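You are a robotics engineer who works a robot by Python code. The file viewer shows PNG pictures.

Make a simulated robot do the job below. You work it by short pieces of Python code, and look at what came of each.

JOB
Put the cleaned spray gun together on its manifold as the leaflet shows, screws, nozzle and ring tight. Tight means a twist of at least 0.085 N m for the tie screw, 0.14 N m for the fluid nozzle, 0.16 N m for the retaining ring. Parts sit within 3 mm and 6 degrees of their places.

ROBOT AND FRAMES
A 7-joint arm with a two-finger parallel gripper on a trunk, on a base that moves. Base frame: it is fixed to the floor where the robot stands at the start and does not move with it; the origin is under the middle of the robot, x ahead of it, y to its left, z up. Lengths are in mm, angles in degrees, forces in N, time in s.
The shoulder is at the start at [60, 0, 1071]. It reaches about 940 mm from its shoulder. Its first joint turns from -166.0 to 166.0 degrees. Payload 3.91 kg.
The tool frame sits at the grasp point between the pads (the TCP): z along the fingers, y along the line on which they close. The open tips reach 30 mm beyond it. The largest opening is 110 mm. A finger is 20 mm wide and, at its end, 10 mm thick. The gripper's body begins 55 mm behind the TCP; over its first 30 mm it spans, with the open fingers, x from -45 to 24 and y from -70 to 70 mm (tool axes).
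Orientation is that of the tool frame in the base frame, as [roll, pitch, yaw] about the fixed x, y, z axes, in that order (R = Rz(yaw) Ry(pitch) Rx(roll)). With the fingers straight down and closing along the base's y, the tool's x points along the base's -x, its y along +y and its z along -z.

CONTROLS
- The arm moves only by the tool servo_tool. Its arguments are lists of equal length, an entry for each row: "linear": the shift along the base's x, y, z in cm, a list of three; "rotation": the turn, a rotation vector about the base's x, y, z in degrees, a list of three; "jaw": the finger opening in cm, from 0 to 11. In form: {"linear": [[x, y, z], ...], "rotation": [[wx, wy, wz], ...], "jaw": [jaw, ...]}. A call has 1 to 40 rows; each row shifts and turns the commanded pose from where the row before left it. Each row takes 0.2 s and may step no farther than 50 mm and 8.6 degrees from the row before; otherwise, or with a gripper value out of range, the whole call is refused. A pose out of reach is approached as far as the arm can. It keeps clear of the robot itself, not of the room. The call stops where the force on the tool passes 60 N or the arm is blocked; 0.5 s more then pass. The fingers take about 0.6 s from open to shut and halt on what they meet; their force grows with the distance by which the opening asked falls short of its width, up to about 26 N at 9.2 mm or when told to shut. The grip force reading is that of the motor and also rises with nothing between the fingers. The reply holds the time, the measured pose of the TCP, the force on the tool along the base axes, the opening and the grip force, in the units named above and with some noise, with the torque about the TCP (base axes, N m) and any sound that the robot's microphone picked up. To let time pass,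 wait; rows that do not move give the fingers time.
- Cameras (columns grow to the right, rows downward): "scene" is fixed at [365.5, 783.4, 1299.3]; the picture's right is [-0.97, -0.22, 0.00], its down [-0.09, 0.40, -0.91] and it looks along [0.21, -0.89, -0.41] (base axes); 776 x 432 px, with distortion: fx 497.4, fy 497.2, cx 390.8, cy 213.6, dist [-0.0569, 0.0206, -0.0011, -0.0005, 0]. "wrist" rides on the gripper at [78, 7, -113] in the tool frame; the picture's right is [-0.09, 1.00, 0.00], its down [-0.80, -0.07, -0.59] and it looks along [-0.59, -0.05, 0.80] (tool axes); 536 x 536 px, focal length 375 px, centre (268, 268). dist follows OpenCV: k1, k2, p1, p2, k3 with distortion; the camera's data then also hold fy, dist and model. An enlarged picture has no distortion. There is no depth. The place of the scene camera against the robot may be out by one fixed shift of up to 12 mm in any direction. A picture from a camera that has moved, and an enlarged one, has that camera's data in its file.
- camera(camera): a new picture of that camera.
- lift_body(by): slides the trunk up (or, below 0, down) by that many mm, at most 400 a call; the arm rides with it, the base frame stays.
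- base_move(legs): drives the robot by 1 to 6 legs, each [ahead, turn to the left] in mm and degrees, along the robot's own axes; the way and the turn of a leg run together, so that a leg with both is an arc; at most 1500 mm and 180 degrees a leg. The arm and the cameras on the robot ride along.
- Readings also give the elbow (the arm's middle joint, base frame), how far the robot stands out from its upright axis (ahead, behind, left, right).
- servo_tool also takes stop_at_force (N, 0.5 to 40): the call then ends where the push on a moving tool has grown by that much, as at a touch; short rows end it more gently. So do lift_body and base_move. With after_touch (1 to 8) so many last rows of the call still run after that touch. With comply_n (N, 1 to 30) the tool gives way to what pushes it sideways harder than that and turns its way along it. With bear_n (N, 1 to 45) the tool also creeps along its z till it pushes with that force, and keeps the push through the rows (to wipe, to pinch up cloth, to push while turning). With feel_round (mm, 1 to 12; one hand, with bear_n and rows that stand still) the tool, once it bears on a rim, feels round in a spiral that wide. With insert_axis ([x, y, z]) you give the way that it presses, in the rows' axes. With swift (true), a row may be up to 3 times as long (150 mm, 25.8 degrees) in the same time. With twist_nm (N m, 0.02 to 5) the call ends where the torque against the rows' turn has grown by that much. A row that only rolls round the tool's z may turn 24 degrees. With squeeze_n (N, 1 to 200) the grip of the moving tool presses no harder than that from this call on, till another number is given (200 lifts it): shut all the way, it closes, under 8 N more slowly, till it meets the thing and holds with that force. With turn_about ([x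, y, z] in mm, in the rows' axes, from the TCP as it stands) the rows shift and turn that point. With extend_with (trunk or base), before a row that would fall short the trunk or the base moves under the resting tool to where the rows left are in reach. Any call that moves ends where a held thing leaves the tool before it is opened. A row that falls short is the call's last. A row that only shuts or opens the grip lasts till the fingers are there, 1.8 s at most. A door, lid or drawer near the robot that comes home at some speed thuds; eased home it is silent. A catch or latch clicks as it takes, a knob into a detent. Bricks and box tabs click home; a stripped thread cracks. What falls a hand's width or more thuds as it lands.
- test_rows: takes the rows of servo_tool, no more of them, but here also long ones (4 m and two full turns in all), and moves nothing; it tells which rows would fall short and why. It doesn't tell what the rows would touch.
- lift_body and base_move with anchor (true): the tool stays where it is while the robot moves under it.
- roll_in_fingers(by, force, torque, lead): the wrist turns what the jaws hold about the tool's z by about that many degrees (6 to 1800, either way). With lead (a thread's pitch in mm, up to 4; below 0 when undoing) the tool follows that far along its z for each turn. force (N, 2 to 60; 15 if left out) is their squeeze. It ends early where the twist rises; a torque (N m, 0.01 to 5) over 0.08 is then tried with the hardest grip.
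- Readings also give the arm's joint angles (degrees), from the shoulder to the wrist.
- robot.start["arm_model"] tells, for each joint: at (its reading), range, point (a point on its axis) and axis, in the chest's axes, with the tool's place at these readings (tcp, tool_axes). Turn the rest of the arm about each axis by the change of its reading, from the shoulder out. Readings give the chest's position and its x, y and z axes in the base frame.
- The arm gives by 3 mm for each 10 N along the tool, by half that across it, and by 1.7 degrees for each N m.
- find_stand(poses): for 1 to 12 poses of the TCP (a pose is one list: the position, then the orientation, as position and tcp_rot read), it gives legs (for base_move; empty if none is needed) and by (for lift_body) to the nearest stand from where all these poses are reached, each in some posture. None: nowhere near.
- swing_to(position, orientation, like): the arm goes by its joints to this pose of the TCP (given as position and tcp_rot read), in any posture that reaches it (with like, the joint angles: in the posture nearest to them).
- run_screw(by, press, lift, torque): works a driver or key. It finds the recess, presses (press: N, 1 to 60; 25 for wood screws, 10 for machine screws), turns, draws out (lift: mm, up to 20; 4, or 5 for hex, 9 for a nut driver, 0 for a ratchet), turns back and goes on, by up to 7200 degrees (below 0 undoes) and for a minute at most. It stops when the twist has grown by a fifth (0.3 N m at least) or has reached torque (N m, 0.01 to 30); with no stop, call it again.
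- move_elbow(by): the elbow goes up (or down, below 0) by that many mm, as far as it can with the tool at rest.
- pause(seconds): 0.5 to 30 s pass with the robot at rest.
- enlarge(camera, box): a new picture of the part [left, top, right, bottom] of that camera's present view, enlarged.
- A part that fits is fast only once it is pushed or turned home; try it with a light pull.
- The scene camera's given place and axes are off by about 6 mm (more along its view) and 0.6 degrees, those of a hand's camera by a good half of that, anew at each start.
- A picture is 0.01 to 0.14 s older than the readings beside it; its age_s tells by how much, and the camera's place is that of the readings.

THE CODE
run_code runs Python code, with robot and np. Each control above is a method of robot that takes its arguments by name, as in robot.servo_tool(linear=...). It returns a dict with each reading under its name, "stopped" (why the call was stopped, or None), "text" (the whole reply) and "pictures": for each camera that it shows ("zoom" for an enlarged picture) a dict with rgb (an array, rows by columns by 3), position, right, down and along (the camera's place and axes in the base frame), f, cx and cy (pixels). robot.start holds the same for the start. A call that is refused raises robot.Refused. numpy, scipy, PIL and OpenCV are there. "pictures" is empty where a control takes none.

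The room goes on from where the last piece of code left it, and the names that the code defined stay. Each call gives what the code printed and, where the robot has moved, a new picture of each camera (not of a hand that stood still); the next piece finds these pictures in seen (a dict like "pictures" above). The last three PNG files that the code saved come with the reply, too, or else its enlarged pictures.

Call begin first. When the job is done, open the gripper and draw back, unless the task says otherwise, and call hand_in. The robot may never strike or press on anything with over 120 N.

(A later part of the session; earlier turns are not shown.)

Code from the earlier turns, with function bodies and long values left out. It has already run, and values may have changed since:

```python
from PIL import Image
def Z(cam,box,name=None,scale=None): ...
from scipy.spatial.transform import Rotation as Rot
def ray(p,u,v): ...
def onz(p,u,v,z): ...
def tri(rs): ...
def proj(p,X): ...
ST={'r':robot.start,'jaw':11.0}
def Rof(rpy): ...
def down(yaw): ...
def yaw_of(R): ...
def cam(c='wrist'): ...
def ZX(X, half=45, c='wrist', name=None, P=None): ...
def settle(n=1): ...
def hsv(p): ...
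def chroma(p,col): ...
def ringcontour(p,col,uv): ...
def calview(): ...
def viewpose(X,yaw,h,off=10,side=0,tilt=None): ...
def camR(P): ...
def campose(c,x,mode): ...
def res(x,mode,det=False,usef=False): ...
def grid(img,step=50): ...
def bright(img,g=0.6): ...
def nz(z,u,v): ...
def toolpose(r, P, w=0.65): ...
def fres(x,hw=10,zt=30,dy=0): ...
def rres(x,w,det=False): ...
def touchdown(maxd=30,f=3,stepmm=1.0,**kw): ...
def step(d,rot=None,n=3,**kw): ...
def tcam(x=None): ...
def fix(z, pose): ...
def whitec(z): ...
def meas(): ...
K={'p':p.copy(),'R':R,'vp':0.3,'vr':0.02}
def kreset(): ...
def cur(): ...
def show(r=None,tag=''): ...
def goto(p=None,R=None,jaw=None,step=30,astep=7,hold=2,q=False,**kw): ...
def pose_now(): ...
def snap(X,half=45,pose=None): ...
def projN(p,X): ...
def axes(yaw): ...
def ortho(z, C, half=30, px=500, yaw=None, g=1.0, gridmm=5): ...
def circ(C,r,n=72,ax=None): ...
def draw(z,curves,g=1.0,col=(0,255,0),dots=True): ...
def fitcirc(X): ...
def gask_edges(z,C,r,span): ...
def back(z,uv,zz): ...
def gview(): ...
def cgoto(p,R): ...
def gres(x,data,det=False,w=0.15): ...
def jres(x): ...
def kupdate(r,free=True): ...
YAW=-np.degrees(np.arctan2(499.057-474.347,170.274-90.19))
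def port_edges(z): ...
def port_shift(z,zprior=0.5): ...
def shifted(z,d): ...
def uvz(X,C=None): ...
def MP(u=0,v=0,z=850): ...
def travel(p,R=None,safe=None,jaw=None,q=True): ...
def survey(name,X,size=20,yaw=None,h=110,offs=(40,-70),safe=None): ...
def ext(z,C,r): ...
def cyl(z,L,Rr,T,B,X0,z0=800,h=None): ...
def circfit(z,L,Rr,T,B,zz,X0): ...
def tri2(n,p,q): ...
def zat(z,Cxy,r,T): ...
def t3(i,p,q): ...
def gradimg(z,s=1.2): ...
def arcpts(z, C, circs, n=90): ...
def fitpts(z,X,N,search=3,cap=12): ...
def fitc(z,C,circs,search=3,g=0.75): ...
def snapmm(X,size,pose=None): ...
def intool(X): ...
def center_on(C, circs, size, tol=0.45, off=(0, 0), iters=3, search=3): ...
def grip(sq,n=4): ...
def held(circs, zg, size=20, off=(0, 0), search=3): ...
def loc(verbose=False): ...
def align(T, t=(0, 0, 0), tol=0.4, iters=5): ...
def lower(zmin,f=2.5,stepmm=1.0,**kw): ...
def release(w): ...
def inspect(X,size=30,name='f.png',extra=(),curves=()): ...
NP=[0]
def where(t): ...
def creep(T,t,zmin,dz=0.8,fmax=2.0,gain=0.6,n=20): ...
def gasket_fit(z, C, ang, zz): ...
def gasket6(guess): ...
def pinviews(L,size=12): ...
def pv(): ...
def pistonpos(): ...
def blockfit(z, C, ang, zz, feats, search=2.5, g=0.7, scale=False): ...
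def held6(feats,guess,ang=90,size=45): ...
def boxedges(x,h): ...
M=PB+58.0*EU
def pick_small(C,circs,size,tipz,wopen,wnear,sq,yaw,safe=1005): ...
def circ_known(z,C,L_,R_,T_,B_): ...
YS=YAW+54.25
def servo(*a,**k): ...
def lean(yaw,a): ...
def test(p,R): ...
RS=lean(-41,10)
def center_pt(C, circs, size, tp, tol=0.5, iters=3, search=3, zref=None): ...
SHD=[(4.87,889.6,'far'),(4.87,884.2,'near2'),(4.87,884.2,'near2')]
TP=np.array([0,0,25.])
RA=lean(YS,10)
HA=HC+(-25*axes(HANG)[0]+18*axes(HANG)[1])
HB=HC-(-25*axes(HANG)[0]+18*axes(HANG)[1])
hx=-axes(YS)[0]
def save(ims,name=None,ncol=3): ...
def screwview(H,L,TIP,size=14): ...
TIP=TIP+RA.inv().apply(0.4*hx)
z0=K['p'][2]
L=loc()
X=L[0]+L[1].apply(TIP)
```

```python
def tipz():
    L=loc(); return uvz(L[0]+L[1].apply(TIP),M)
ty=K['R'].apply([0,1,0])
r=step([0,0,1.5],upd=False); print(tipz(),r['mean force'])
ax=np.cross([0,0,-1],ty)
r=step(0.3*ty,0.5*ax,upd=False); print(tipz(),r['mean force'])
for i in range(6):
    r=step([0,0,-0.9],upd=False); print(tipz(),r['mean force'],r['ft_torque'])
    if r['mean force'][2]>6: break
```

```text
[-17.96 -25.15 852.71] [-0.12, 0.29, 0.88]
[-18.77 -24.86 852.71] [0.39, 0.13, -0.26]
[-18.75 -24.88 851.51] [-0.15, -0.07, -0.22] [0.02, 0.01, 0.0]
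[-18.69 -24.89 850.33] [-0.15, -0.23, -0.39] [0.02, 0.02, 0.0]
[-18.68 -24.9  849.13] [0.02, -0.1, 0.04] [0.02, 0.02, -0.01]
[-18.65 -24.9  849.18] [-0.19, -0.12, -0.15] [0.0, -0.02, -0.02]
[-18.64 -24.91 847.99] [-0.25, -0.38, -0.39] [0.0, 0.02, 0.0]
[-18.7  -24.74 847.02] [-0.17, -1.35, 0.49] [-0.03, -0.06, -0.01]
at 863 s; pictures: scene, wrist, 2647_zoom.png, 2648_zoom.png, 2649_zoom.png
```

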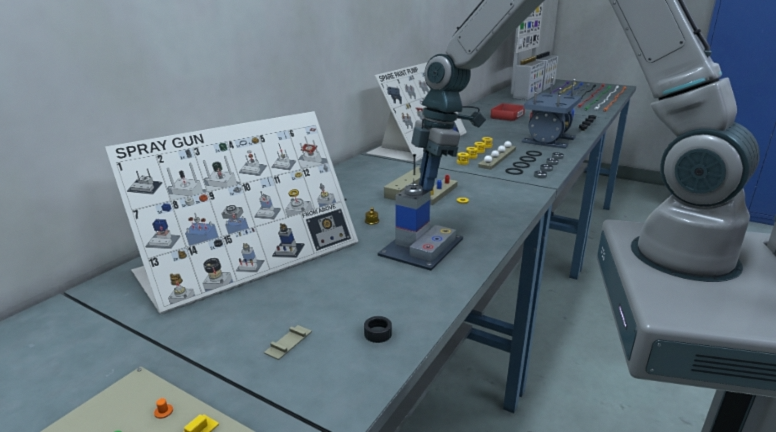

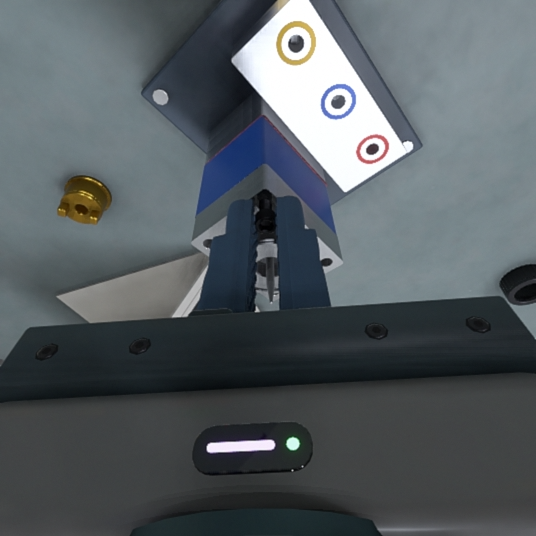

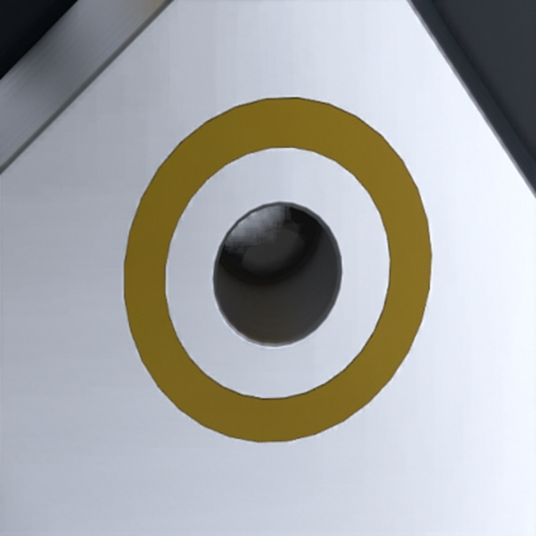

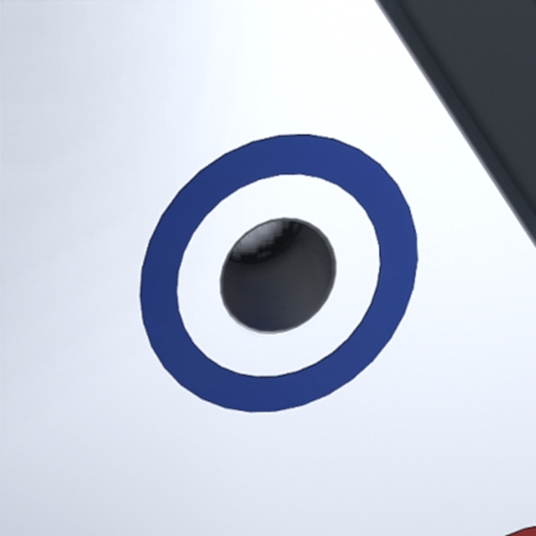

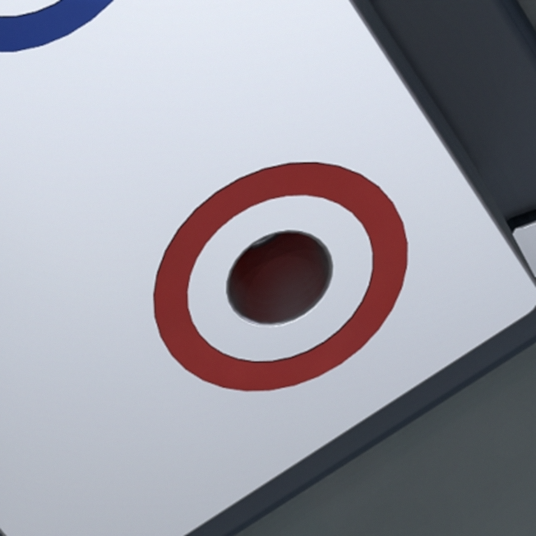

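```python
for i in range(3):
    r=step([0,0,-0.7],upd=False); print(tipz(),r['mean force'],r['ft_torque'])
    if r['mean force'][2]>2: break
z=inspect(HA+[0,0,8],20)
```

```text
[-18.84 -24.72 846.  ] [-0.26, -0.62, 0.3] [-0.02, 0.01, -0.02]
[-18.85 -24.69 845.99] [-0.11, -0.68, 0.28] [-0.02, 0.02, 0.0]
[-18.77 -24.61 845.12] [0.1, -2.03, 0.84] [-0.08, -0.05, -0.04]
at 866 s; pictures: scene, wrist, v072.png
```

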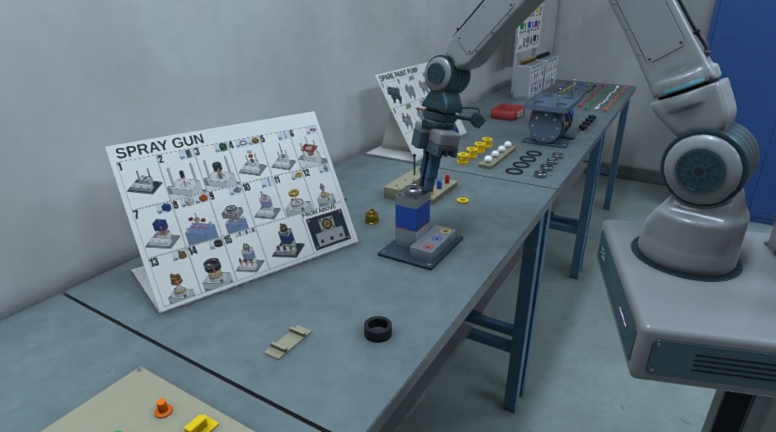

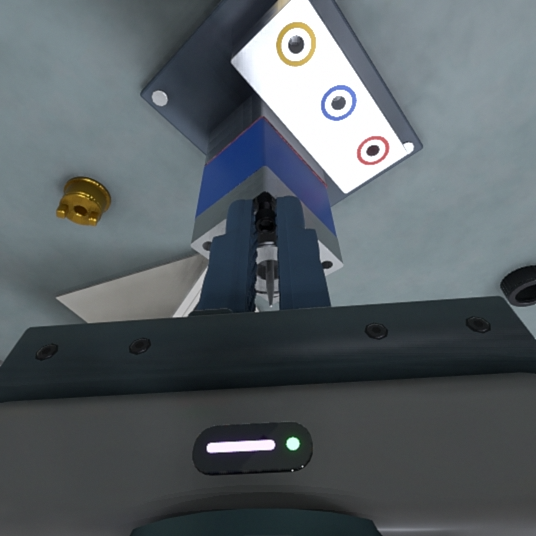

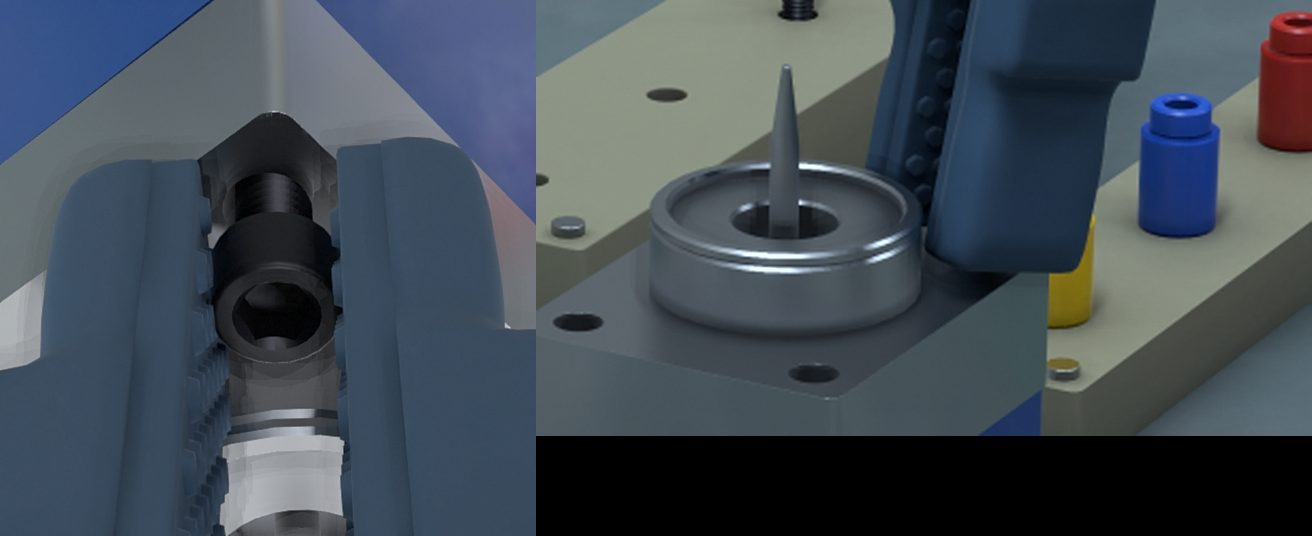

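```python
release(1.6)
goto(K['p']+[0,0,15]+3*hx,step=5,q=True)
goto([K['p'][0],K['p'][1],1000],step=12,q=True)
def headpos(H,zguess):
    L=loc(); z=snapmm(np.r_[H[:2],zguess],14,L); best=None
    for zz in np.arange(zguess-6,zguess+6.1,0.1):
        X,N=arcpts(z,H,[(4.8,zz-0.4,'far'),(4.8,zz-5.8,'near2')]); gx,gy=gradimg(z) if best is None else (gx,gy)
        u=projN(z,X); s=np.minimum(np.linalg.norm(gx[u[:,1].round().astype(int),u[:,0].round().astype(int)],axis=1)+np.linalg.norm(gy[u[:,1].round().astype(int),u[:,0].round().astype(int)],axis=1),15).mean()
        if best is None or s>best[0]: best=(s,zz,X)
    return best[1],draw(z,[best[2]],0.55)
h,im=headpos(HA,931); print(h)
save([im,grid(ZX(HA+[0,0,6],9,'scene')['rgb'])])
```

```text
932.5000000000017
at 870 s; pictures: scene, wrist, v073.png
```

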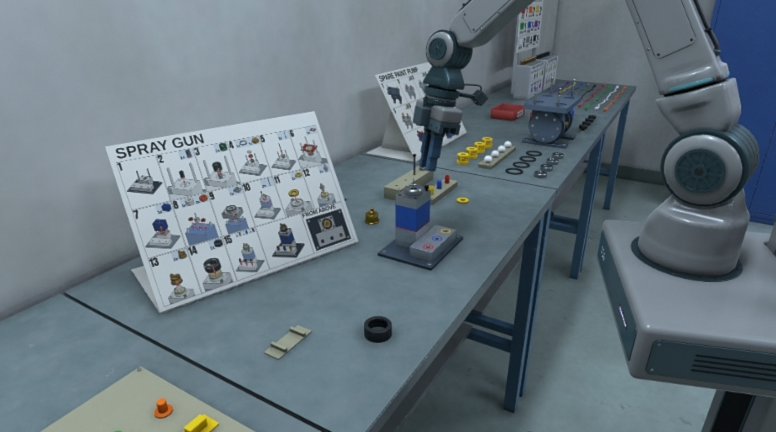

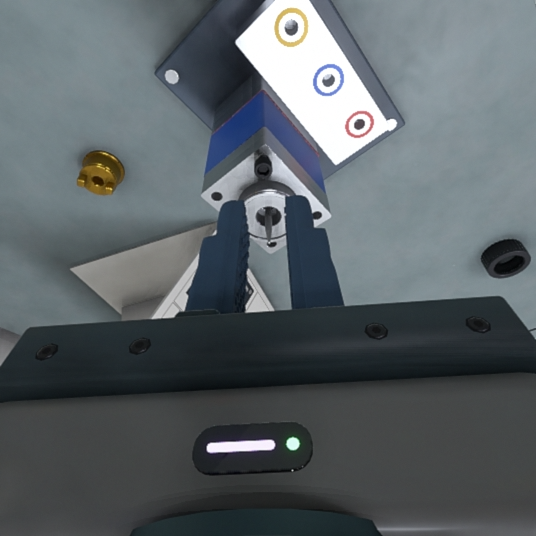

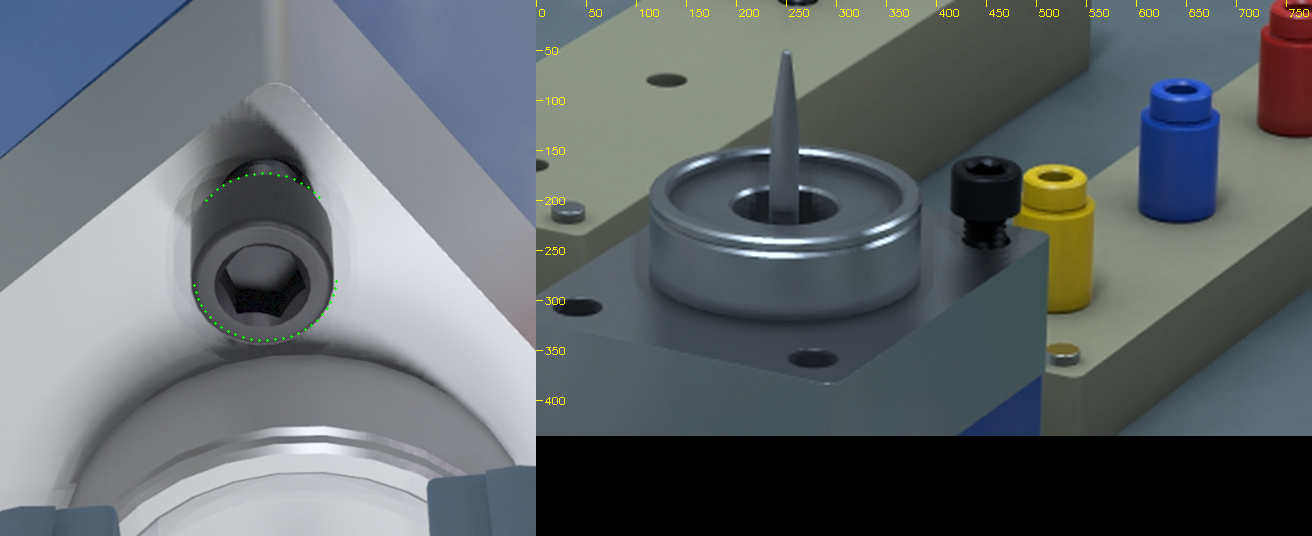

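```python
goto([520,-330,1020],RS,jaw=2.2,q=True,hold=0)
S2=np.array([609.6,-510.0,887])
goto(S2+[0,0,40]-RS.apply(TP),RS,step=20)
print(ST['r']['joint angles'])
C,im=center_pt(S2,SHD,14,TP,0.7)
goto(np.r_[C[:2],887]-RS.apply(TP),step=10)
C,im2=center_pt(C,SHD,14,TP,0.5)
save([im,im2,ZX(S2-[0,0,20],22,'scene')['rgb']])
```

```text
t 875.4 p [604.9, -507.9, 950.5] K [ 605.8 -507.4  951.7] yaw -40.8 tilt(7.6,-6.4) F [0.86, -0.22, -0.07] T [0.02, 0.0, 0.0] w 22.0 g 0.0 
[38.6, 65.4, -14.1, 38.6, 14.6, 67.1, -7.2]
  seen [ 609.9  -508.84] err [0.83 1.34] score 9.4
  seen [ 609.41 -508.58] err [-0.49  0.26] score 10.0
 t 877.8 p [605.3, -506.1, 909.9] K [ 605.7 -505.6  911.4] yaw -40.8 tilt(7.7,-6.5) F [0.51, 0.14, 0.2] T [0.02, 0.0, 0.04] w 22.0 g 0.1 
  seen [ 609.41 -510.04] err [ 0.41 -1.64] score 7.8
  seen [ 609.3  -509.93] err [-0.11  0.11] score 8.1
at 879 s; pictures: scene, wrist, v074.png
```

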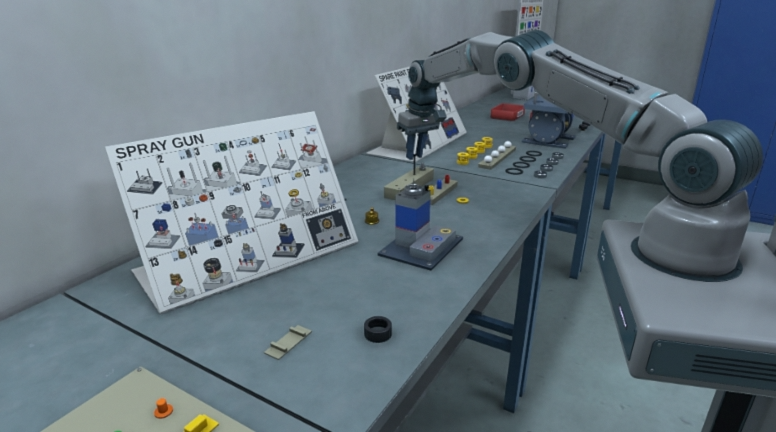

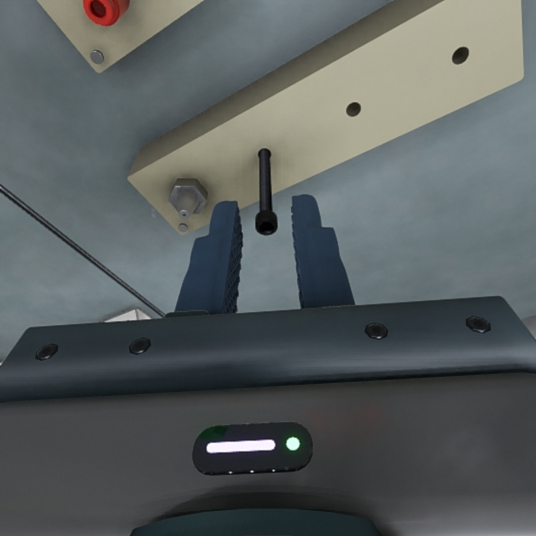

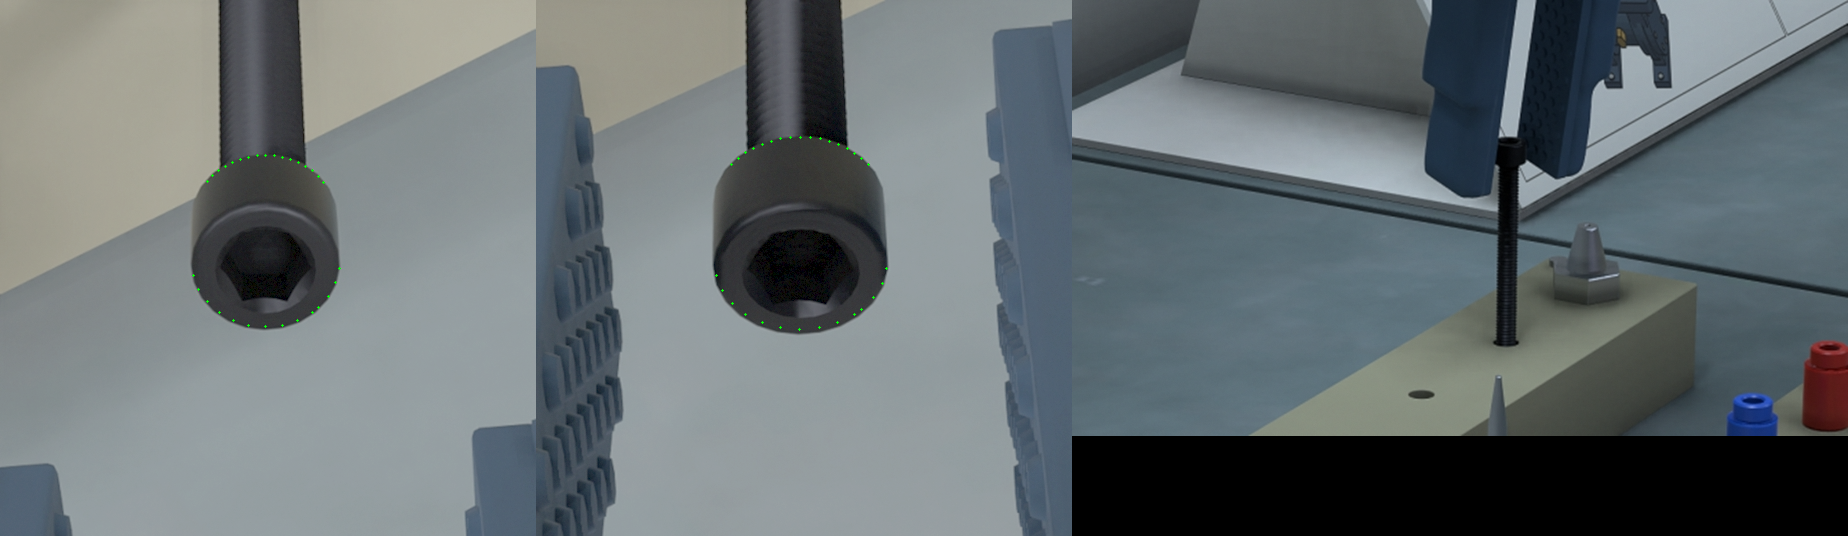

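```python
servo([[0,0,0]]*3,jaw=1.5)
grip(200); zg=K['p'][2]
r=servo([[0,0,1.5]]*24+[[0,0,0]]*2,stop_at_force=6); show(r)
assert not r['stopped']
goto([K['p'][0],K['p'][1],zg+60],step=12)
goto([570,-420,1020],q=True,hold=0)
goto([540,-300,1090],RA,q=True,hold=0)
goto(HB+[0,0,55]-RA.apply(TIP),q=True)
L=loc(); z=snapmm(MP(z=921.5),45,L); C,ang,s_,im=blockfit(z,M,YAW+90,921.5,[(25,18,3.4,0),(-25,-18,3.4,0)]); print(uvz(C,M),ang-YAW-90,s_)
L=align(HB,TIP,0.8)
goto(K['p']-[0,0,49],step=10,q=True)
L=align(HB,TIP,0.5)
screwview(HB,L,TIP)
```

```text
grip t 881.6 p [604.7, -507.6, 910.4] K [ 606.1 -507.2  911.4] yaw -40.8 tilt(7.7,-6.5) F [0.14, 0.05, 0.75] T [-0.01, 0.02, 0.01] w 8.9 g 25.9 
 t 887.0 p [605.6, -507.7, 947.3] K [ 605.8 -507.4  947.4] yaw -40.8 tilt(7.7,-6.5) F [-0.23, 0.25, -0.15] T [0.02, 0.0, 0.0] w 8.9 g 25.9 
 t 888.1 p [605.8, -508.5, 970.1] K [ 605.8 -507.6  970.9] yaw -40.8 tilt(7.7,-6.5) F [-0.45, 0.66, -0.55] T [-0.03, -0.02, 0.02] w 8.9 g 26.6 
no ports seen
  block [ 542.377 -147.46    72.525    0.996] res 0.0
[  0.27  -0.01 921.5 ] -0.3270404907539586 0.9960471156091515
no ports seen
  loc [ 0.47 -0.4   0.32  1.41  0.  ] 1 0.015
  err uv [-0.02  0.3 ] z 1036.8 yaw 54.1
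tip [ 18.06  24.24 927.93]
at 896 s; pictures: scene, wrist, v075.png
```

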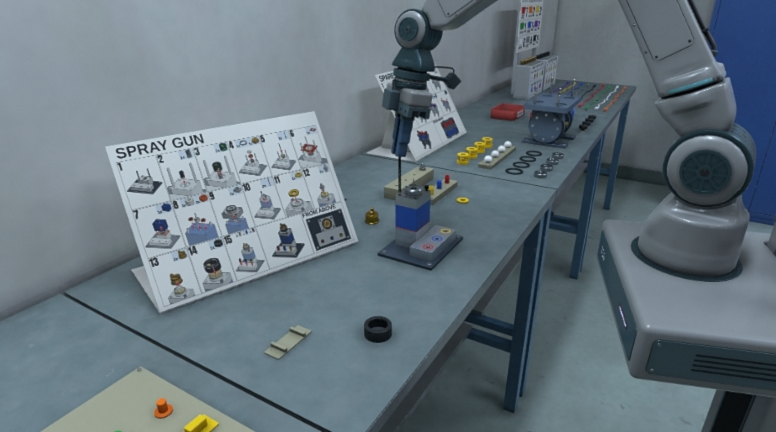

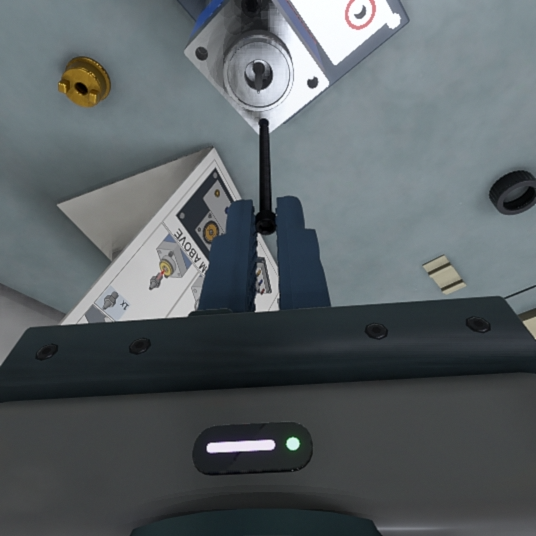

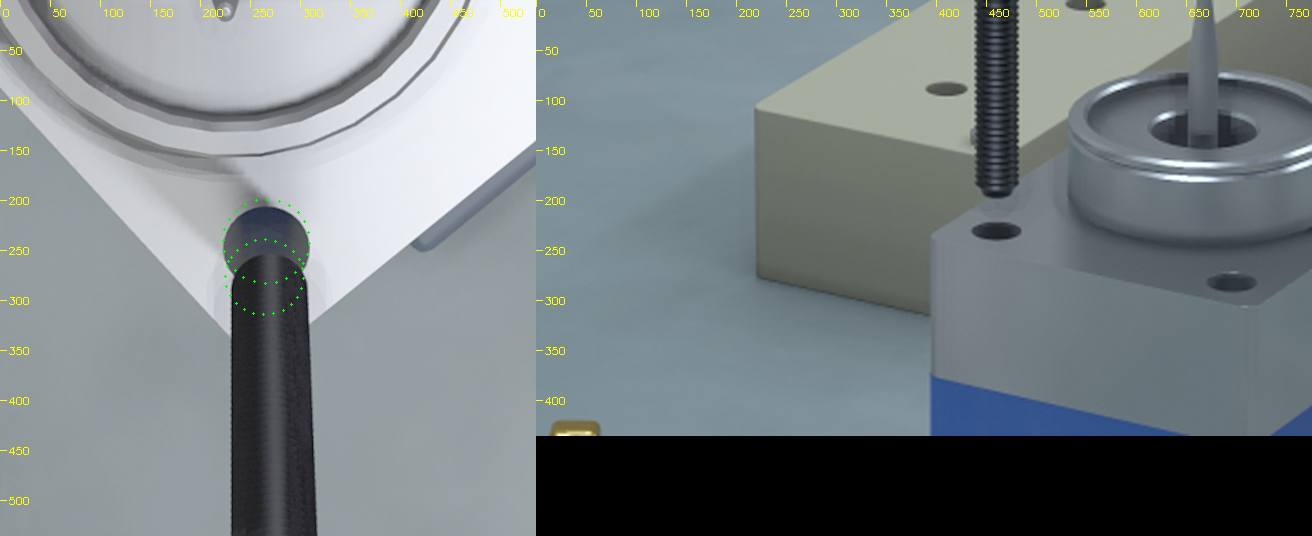

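```python
T=MP(18.06,24.24)-0.15*K['R'].apply([0,1,0])
z0=K['p'][2]
creep(T,TIP,z0-13,1.3,1.5,gain=0.4)
if ST['r']['mean force'][2]<1.5: creep(T,TIP,z0-33,2.0,1.5,gain=0.3)
if ST['r']['mean force'][2]<1.5: creep(T,TIP,964,4.0,1.5,gain=0.3)
if ST['r']['mean force'][2]<1.5: creep(T,TIP,955,1.0,1.5,gain=0.3)
print(tipz())
z=inspect(HB+[0,0,8],20)
```

```text
[ 0.12 -0.06] z 1036.8 K 1036.4 [-0.05, 0.08, 0.13]
   [ 0.25 -0.18] z 1035.6 K 1035.1 [0.4, 0.09, 0.0]
   [ 0.24 -0.21] z 1034.5 K 1033.8 [0.16, -0.04, -0.08]
   [ 0.13 -0.21] z 1033.1 K 1032.5 [-0.18, 0.0, -0.28]
   [-0.48  0.68] z 1031.6 K 1031.2 [-0.22, -0.01, 0.38]
   [-0.04 -0.3 ] z 1030.3 K 1029.9 [0.12, -0.19, 0.07]
   [ 0.2  -0.15] z 1028.8 K 1028.6 [0.07, 0.03, -0.04]
   [ 0.12 -0.2 ] z 1027.6 K 1027.3 [-0.24, 0.15, 0.24]
   [-0.5   0.66] z 1026.3 K 1026.0 [-0.02, -0.32, -0.3]
   [ 0.02 -0.36] z 1025.1 K 1024.7 [-0.07, 0.07, -0.21]
   [-0.04 -0.33] z 1024.0 K 1023.4 [-0.19, -0.26, -0.31]
   [-0.03 -0.37] z 1023.9 K 1023.4 [-0.19, -0.26, -0.31]
   [0.75 0.13] z 1021.8 K 1021.4 [0.03, 0.16, -0.16]
   [-0.16 -0.45] z 1019.7 K 1019.4 [0.19, 0.23, -0.21]
   [0.76 0.09] z 1017.6 K 1017.4 [0.01, -0.01, -0.29]
   [0.04 0.06] z 1016.2 K 1015.4 [-0.01, 0.08, -0.14]
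   [ 0.06 -0.02] z 1014.0 K 1013.4 [-0.04, -0.18, -0.28]
   [ 0.   -0.01] z 1011.8 K 1011.4 [0.09, 0.14, -0.09]
   [-0.03 -0.02] z 1009.7 K 1009.4 [0.14, -0.09, -0.36]
   [-0.72  0.79] z 1008.2 K 1007.4 [0.1, -0.18, -0.29]
   [-0.18 -0.16] z 1005.9 K 1005.4 [0.15, -0.14, 0.0]
   [0.64 0.41] z 1003.9 K 1003.4 [0.11, -0.09, 0.0]
   [0.64 0.41] z 1003.9 K 1003.4 [0.11, -0.09, 0.0]
   [0.44 0.37] z 1000.0 K 999.4 [-0.07, 0.08, -0.1]
   [-0.05  0.16] z 996.1 K 995.4 [0.43, -0.39, -0.18]
   [0.08 0.12] z 992.0 K 991.4 [-0.18, 0.02, -0.31]
   [0.03 0.06] z 987.8 K 987.4 [0.33, -0.07, -0.12]
   [-0.03  0.04] z 983.6 K 983.4 [-0.07, 0.11, -0.14]
   [-0.1   0.03] z 979.8 K 979.4 [0.16, 0.24, 0.06]
   [-0.13 -0.04] z 975.6 K 975.4 [0.26, 0.2, -0.1]
   [-0.36 -0.03] z 971.8 K 971.4 [0.09, -0.21, -0.04]
   [ 0.18 -0.63] z 967.6 K 967.4 [-0.26, -0.66, -0.2]
   [-0.33 -0.06] z 964.3 K 964.0 [0.05, -0.02, -0.15]
   [-0.33 -0.06] z 964.3 K 964.0 [0.05, -0.02, -0.15]
   [-0.35  0.03] z 963.2 K 963.0 [-0.22, 0.07, -0.05]
   [0.43 0.54] z 962.1 K 962.0 [-0.13, 0.0, -0.23]
   [-0.44 -0.02] z 960.9 K 961.0 [0.04, 0.02, -0.29]
   [-0.09 -0.19] z 960.4 K 960.0 [0.07, 0.35, -0.09]
   [-0.06 -0.13] z 959.3 K 959.0 [0.17, 0.35, -0.11]
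   [-0.13 -0.18] z 958.2 K 958.0 [-0.01, -0.2, -0.42]
   [-0.17 -0.17] z 957.0 K 957.0 [0.24, -0.08, -0.25]
   [-0.22 -0.18] z 955.9 K 956.0 [0.3, -0.04, -0.42]
   [0.6  0.33] z 954.8 K 955.0 [0.04, 0.23, -0.47]
[ 17.58  23.84 845.93]
at 931 s; pictures: scene, wrist, v076.png
```

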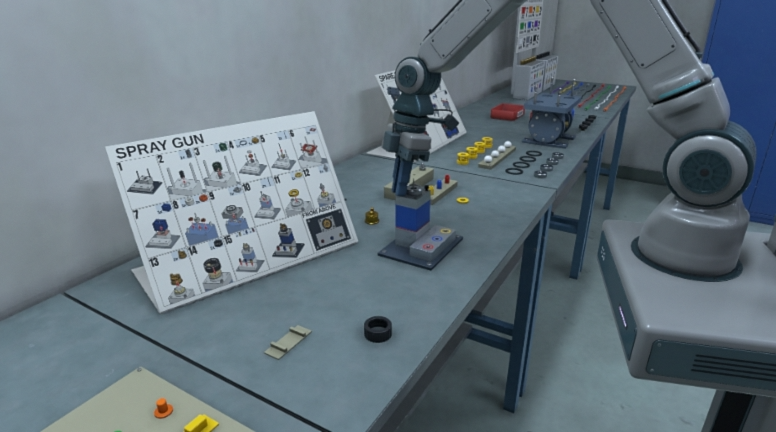

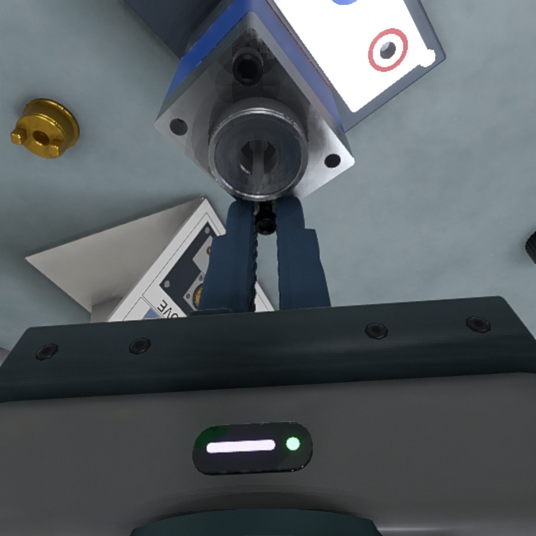

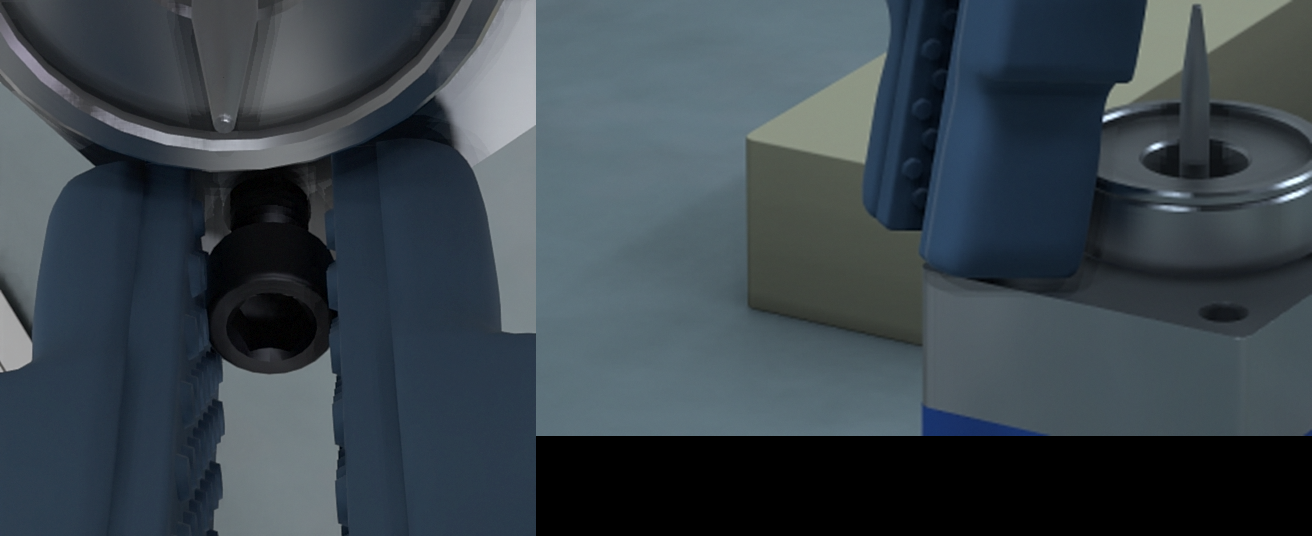

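```python
release(1.6)
goto(K['p']+[0,0,15]-2*hx,step=5,q=True)
goto([K['p'][0],K['p'][1],1000],step=12,q=True)
E_=5.5
def spose(H,yaw,z,e):
    R=down(yaw); p=np.array(H,float)-R.apply([e,0,0]); p[2]=z; return p,R
goto(*spose(HB,YS,1000,E_),q=True)
h,im=headpos(HB,931); print(h)
L=align(HB,[E_,0,0],0.6)
goto([K['p'][0],K['p'][1],954],step=5,stop_at_force=3)
L=align(HB,[E_,0,0],0.5)
z=inspect(HB+[0,0,8],20,extra=[im])
```

```text
933.4000000000019
  loc [ 0.47  0.42 -0.14  1.41  0.27] 2 0.026
  err uv [-0.37 -0.73] z 999.9 yaw 54.61
  loc [ 0.37  0.49 -0.16  1.41  0.23] 2 0.027
  err uv [ 0.11 -0.03] z 999.9 yaw 54.57
 t 938.6 p [570.5, -126.2, 953.3] K [ 570.3 -126.2  954. ] yaw 37.5 tilt(0.1,0.1) F [-0.03, -0.01, -0.14] T [0.03, 0.0, 0.01] w 16.0 g 0.0 
  loc [ 0.19  0.58 -0.9   1.42  0.18] 2 0.023
  err uv [ 0.54 -0.14] z 953.1 yaw 54.58
  loc [ 0.93  0.15 -0.96  1.42  0.17] 2 0.027
  err uv [-0.83  0.2 ] z 953.1 yaw 54.57
  loc [0.72 0.52 0.01 1.42 0.17] 2 0.026
  err uv [ 0.31 -0.29] z 954.0 yaw 54.58
at 940 s; pictures: scene, wrist, v077.png
```

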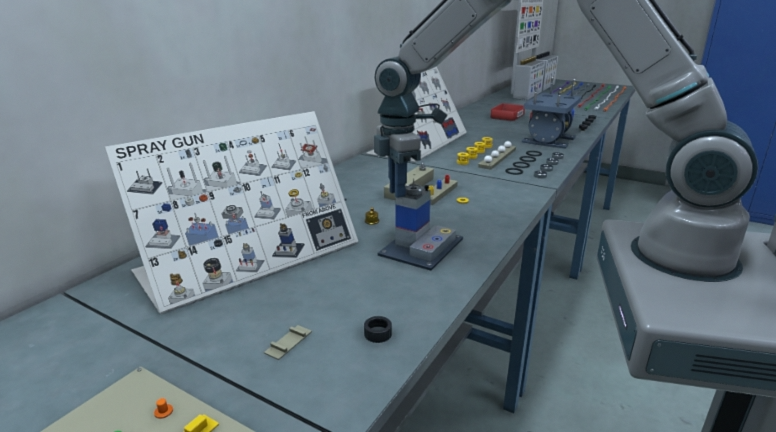

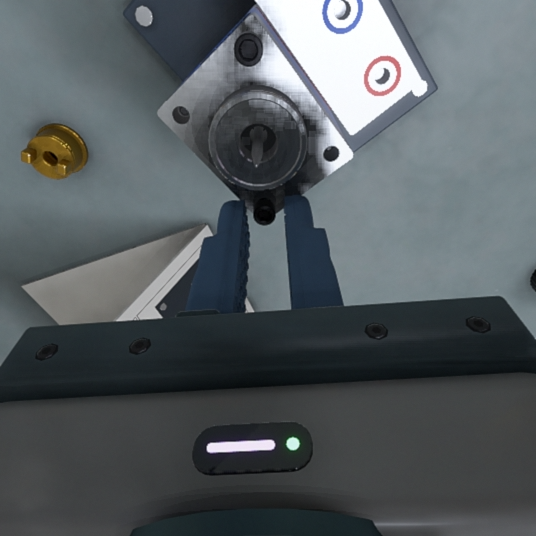

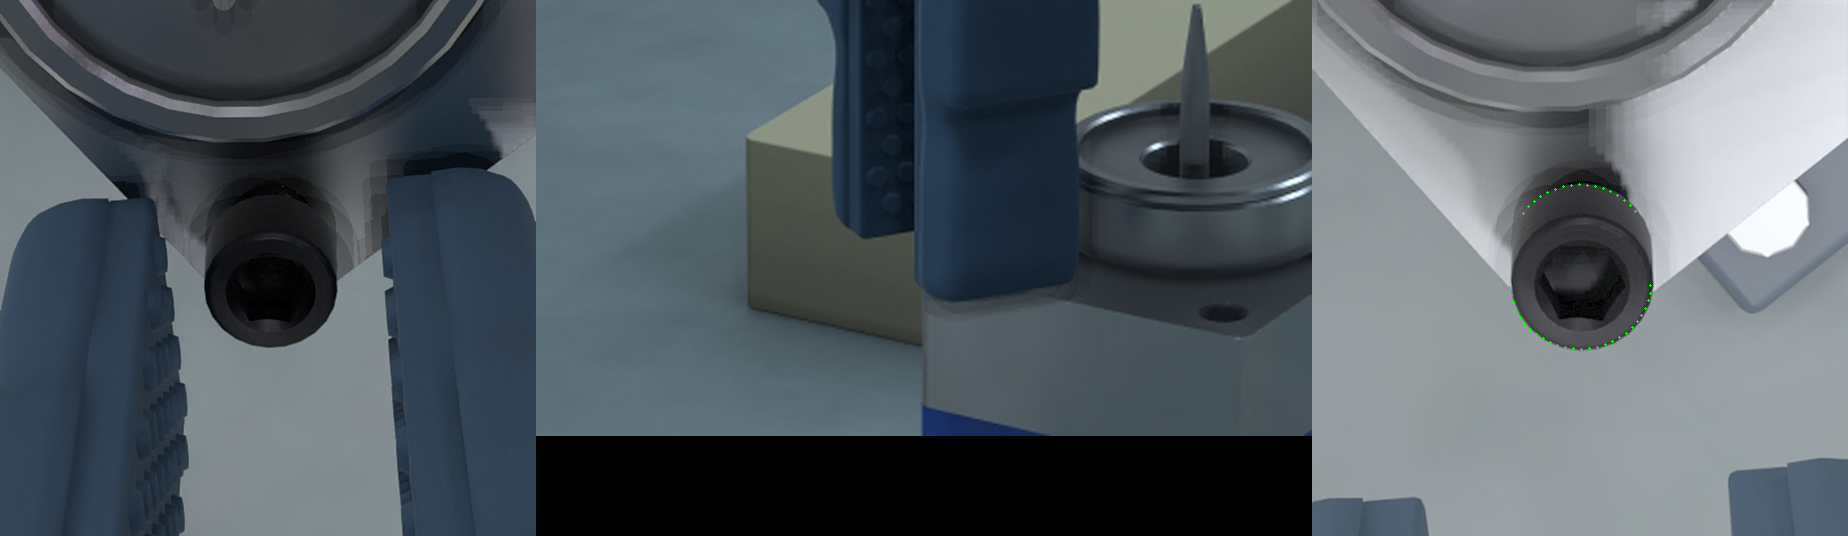

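```python
def arc(e,dang,dz=0,astep=8.0,hold=2,jaw=None,**kw):
    # turns about the vertical through tool point (e,0,0)
    p,R=cur(); c=p+R.apply([e,0,0]); n=int(np.ceil(abs(dang)/astep)); lin=[];rot=[];q=p
    for i in range(1,n+1):
        q2=c+Rot.from_euler('z',dang*i/n,degrees=True).apply(p-c)+[0,0,dz*i/n]; lin.append(q2-q); rot.append([0,0,dang/n]); q=q2
    return servo(lin+[[0,0,0]]*hold,rot+[[0,0,0]]*hold,jaw,upd=False,**kw)
def twist(e=0,n=6):
    T=[];F=[]
    for i in range(n):
        r=servo([[0,0,0]],upd=False); T.append(r['ft_torque']);F.append(r['force'])
    T=np.mean(T,0);F=np.mean(F,0); rr=K['R'].apply([e,0,0])/1000
    return T[2]-(rr[0]*F[1]-rr[1]*F[0]),F
def recentre(H,e,z,tol=0.45,iters=2):
    for i in range(iters):
        L=loc()
        if L is None: return
        d=np.array(H)-L[0]-L[1].apply([e,0,0]); d[2]=z-L[0][2]
        K['p']=K['p']+0.5*(L[0]-K['p']) if i==0 and False else K['p']
        if np.abs(d).max()<tol+0.25: break
        step(d*0.8,n=2,upd=False)
    return d
def stroke(H,e,y0,z,amp=35,sq=18,tw=0.1,wopen=1.45,dz=-0.7):
    arc(e,y0+amp-yaw_of(K['R']),jaw=wopen)
    d=recentre(H,e,z)
    servo([[0,0,0]]*2,jaw=0,squeeze_n=sq); w=ST['r']['width']
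    ya=yaw_of(Rof(ST['r']['tcp_rot']))
    r=arc(e,-2*amp,dz,jaw=0,twist_nm=tw); yb=yaw_of(Rof(r['tcp_rot'])); st=r['stopped']
    tq,F=twist(e,4)
    print('stroke %.0f deg  Tz %.3f F'%(ya-yb,tq),F.round(1),'w',w,ST['r']['width'],'d',None if d is None else d.round(1),'STOP '+st[:80] if st else '')
    return st,tq
def letgo(w=1.45): servo([[0,0,0]]*2,jaw=w)
for i in range(3):
    st,tq=stroke(HB,E_,YS,953.6); letgo()
    if st: break
arc(E_,YS-yaw_of(K['R']))
h,im=headpos(HB,931); print(h); save([im])
```

```text
stroke 70 deg  Tz 0.011 F [-0.1  1.6  2.9] w 8.7 8.7 d [-0.3  0.2 -0.3] 
stroke 70 deg  Tz 0.012 F [0.1 0.4 3.6] w 9.4 9.4 d [-0.1  0.1  0.4] 
stroke 70 deg  Tz -0.014 F [-1.4  0.   2.7] w 9.2 9.2 d [0.4 0.4 0.7] 
932.2000000000016
at 965 s; pictures: scene, wrist, v078.png
```

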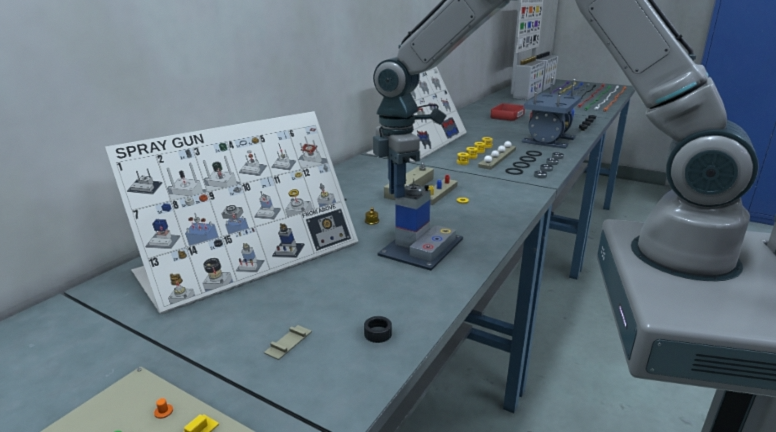

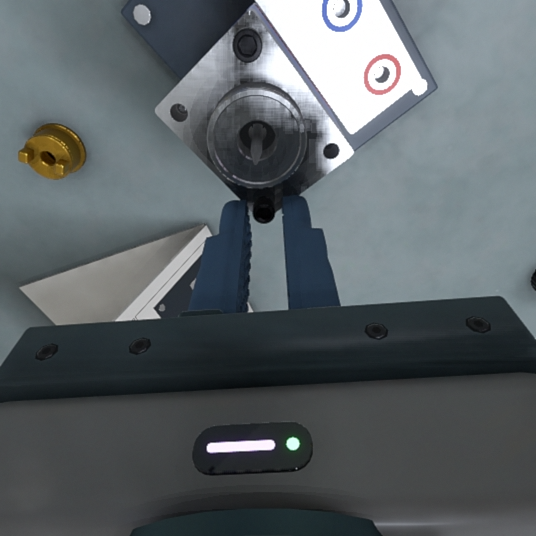

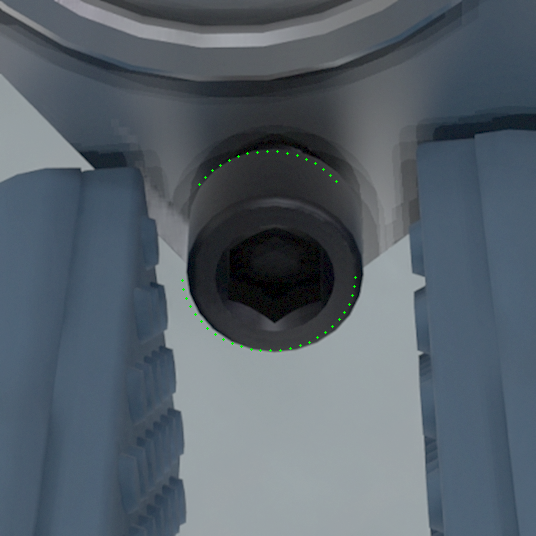

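```python
TB=MP(17.9,24.85,921.5); TA=MP(-18,-25,921.5)
for i in range(9):
    st,tq=stroke(TB,E_,YS,953.6); letgo()
    if st or tq>0.05: break
arc(E_,YS-yaw_of(K['R']))
h,im=headpos(TB,930); print(h); save([im])
```

```text
stroke 71 deg  Tz -0.017 F [ 0.  -0.8  2.7] w 9.2 9.2 d [-0.1  0.5  0.5] 
stroke 71 deg  Tz 0.019 F [ 0.6 -0.2  3.2] w 8.6 8.8 d [0.2 0.4 0.3] 
stroke 70 deg  Tz -0.022 F [ 0.5 -2.7  0.4] w 8.6 8.5 d [-0.8 -0.1  0.2] 
stroke 70 deg  Tz -0.018 F [-1.3  1.2  0. ] w 8.7 8.6 d [-0.6  0.3  0.3] 
stroke 70 deg  Tz 0.005 F [ 0.1 -0.   0.5] w 9.0 9.0 d [0.4 0.1 0.7] 
stroke 71 deg  Tz -0.005 F [0.4 0.8 2.7] w 9.3 9.3 d [0.1 0.4 0.2] 
stroke 71 deg  Tz 0.023 F [-0.1  0.   2.7] w 9.0 9.0 d [0.1 0.  0.5] 
stroke 70 deg  Tz -0.003 F [2.  1.4 0.5] w 8.8 8.8 d [ 0.  -0.3  0.4] 
stroke 70 deg  Tz -0.010 F [-0.  -2.2  2.2] w 8.7 8.7 d [-0.6 -0.6  0.3] 
929.7000000000013
at 1040 s; pictures: scene, wrist, v079.png
```

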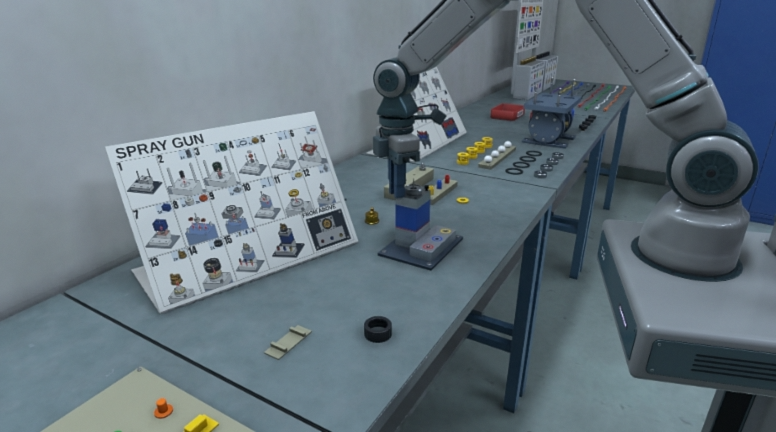

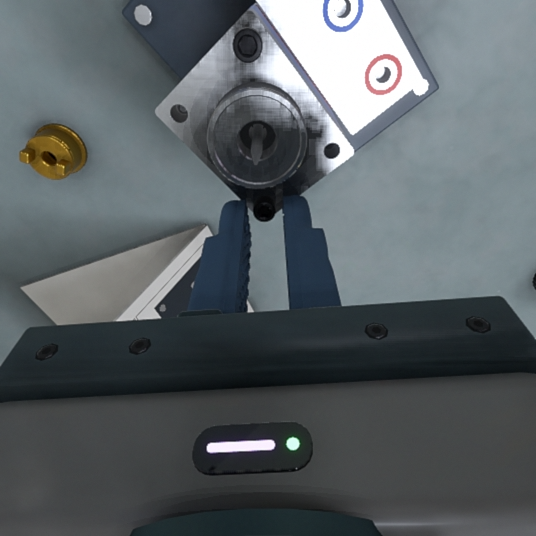

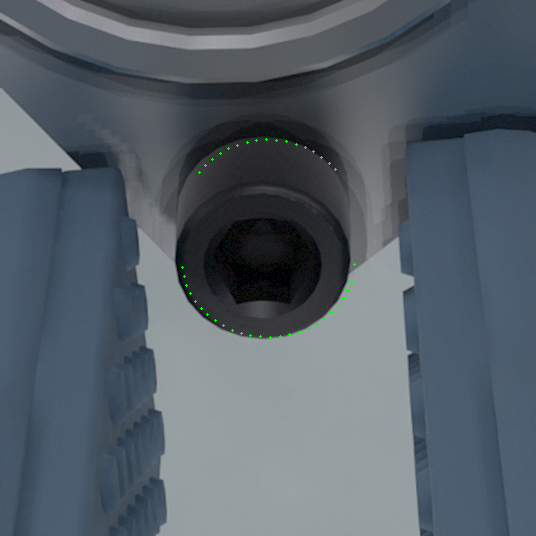

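```python
z=953.6
for i in range(7):
    st,tq=stroke(TB,E_,YS,z); letgo()
    if st or abs(tq)>0.07: break
arc(E_,YS-yaw_of(K['R']),jaw=1.45)
h,im=headpos(np.array(TB),928.5); print('head top',h)
zz=ZX(np.r_[TB[:2],926],14,'scene')
save([im,zz['rgb'] if isinstance(zz,dict) else zz])
```

```text
stroke 70 deg  Tz -0.004 F [-0.8  0.6 -0.2] w 8.7 8.7 d [-0.1 -0.1  0.2] 
stroke 70 deg  Tz -0.020 F [-1.   1.3 -0.1] w 9.4 9.3 d [-0.1  0.1  0.3] 
stroke 70 deg  Tz 0.004 F [-1.1  0.2  2.6] w 9.1 9.0 d [0.1 0.5 0.3] 
   K reset [ 567.7 -123.7  955.5] [567.0, -123.3, 951.0]
stroke 71 deg  Tz 0.026 F [-0.4  1.5  2.6] w 9.2 9.2 d [-0.4  0.5  0.2] 
stroke 70 deg  Tz 0.010 F [ 2.7 -1.6  0.4] w 9.2 9.1 d [0.3 1.2 0.1] 
stroke 70 deg  Tz -0.004 F [ 0.3 -0.2  0.7] w 8.6 8.6 d [-0.1 -0.9  0. ] 
stroke 71 deg  Tz -0.012 F [ 1.1 -0.3  3. ] w 8.8 8.8 d [-0.2 -0.2  0.5] 
head top 929.0000000000015
at 1099 s; pictures: scene, wrist, v080.png
```

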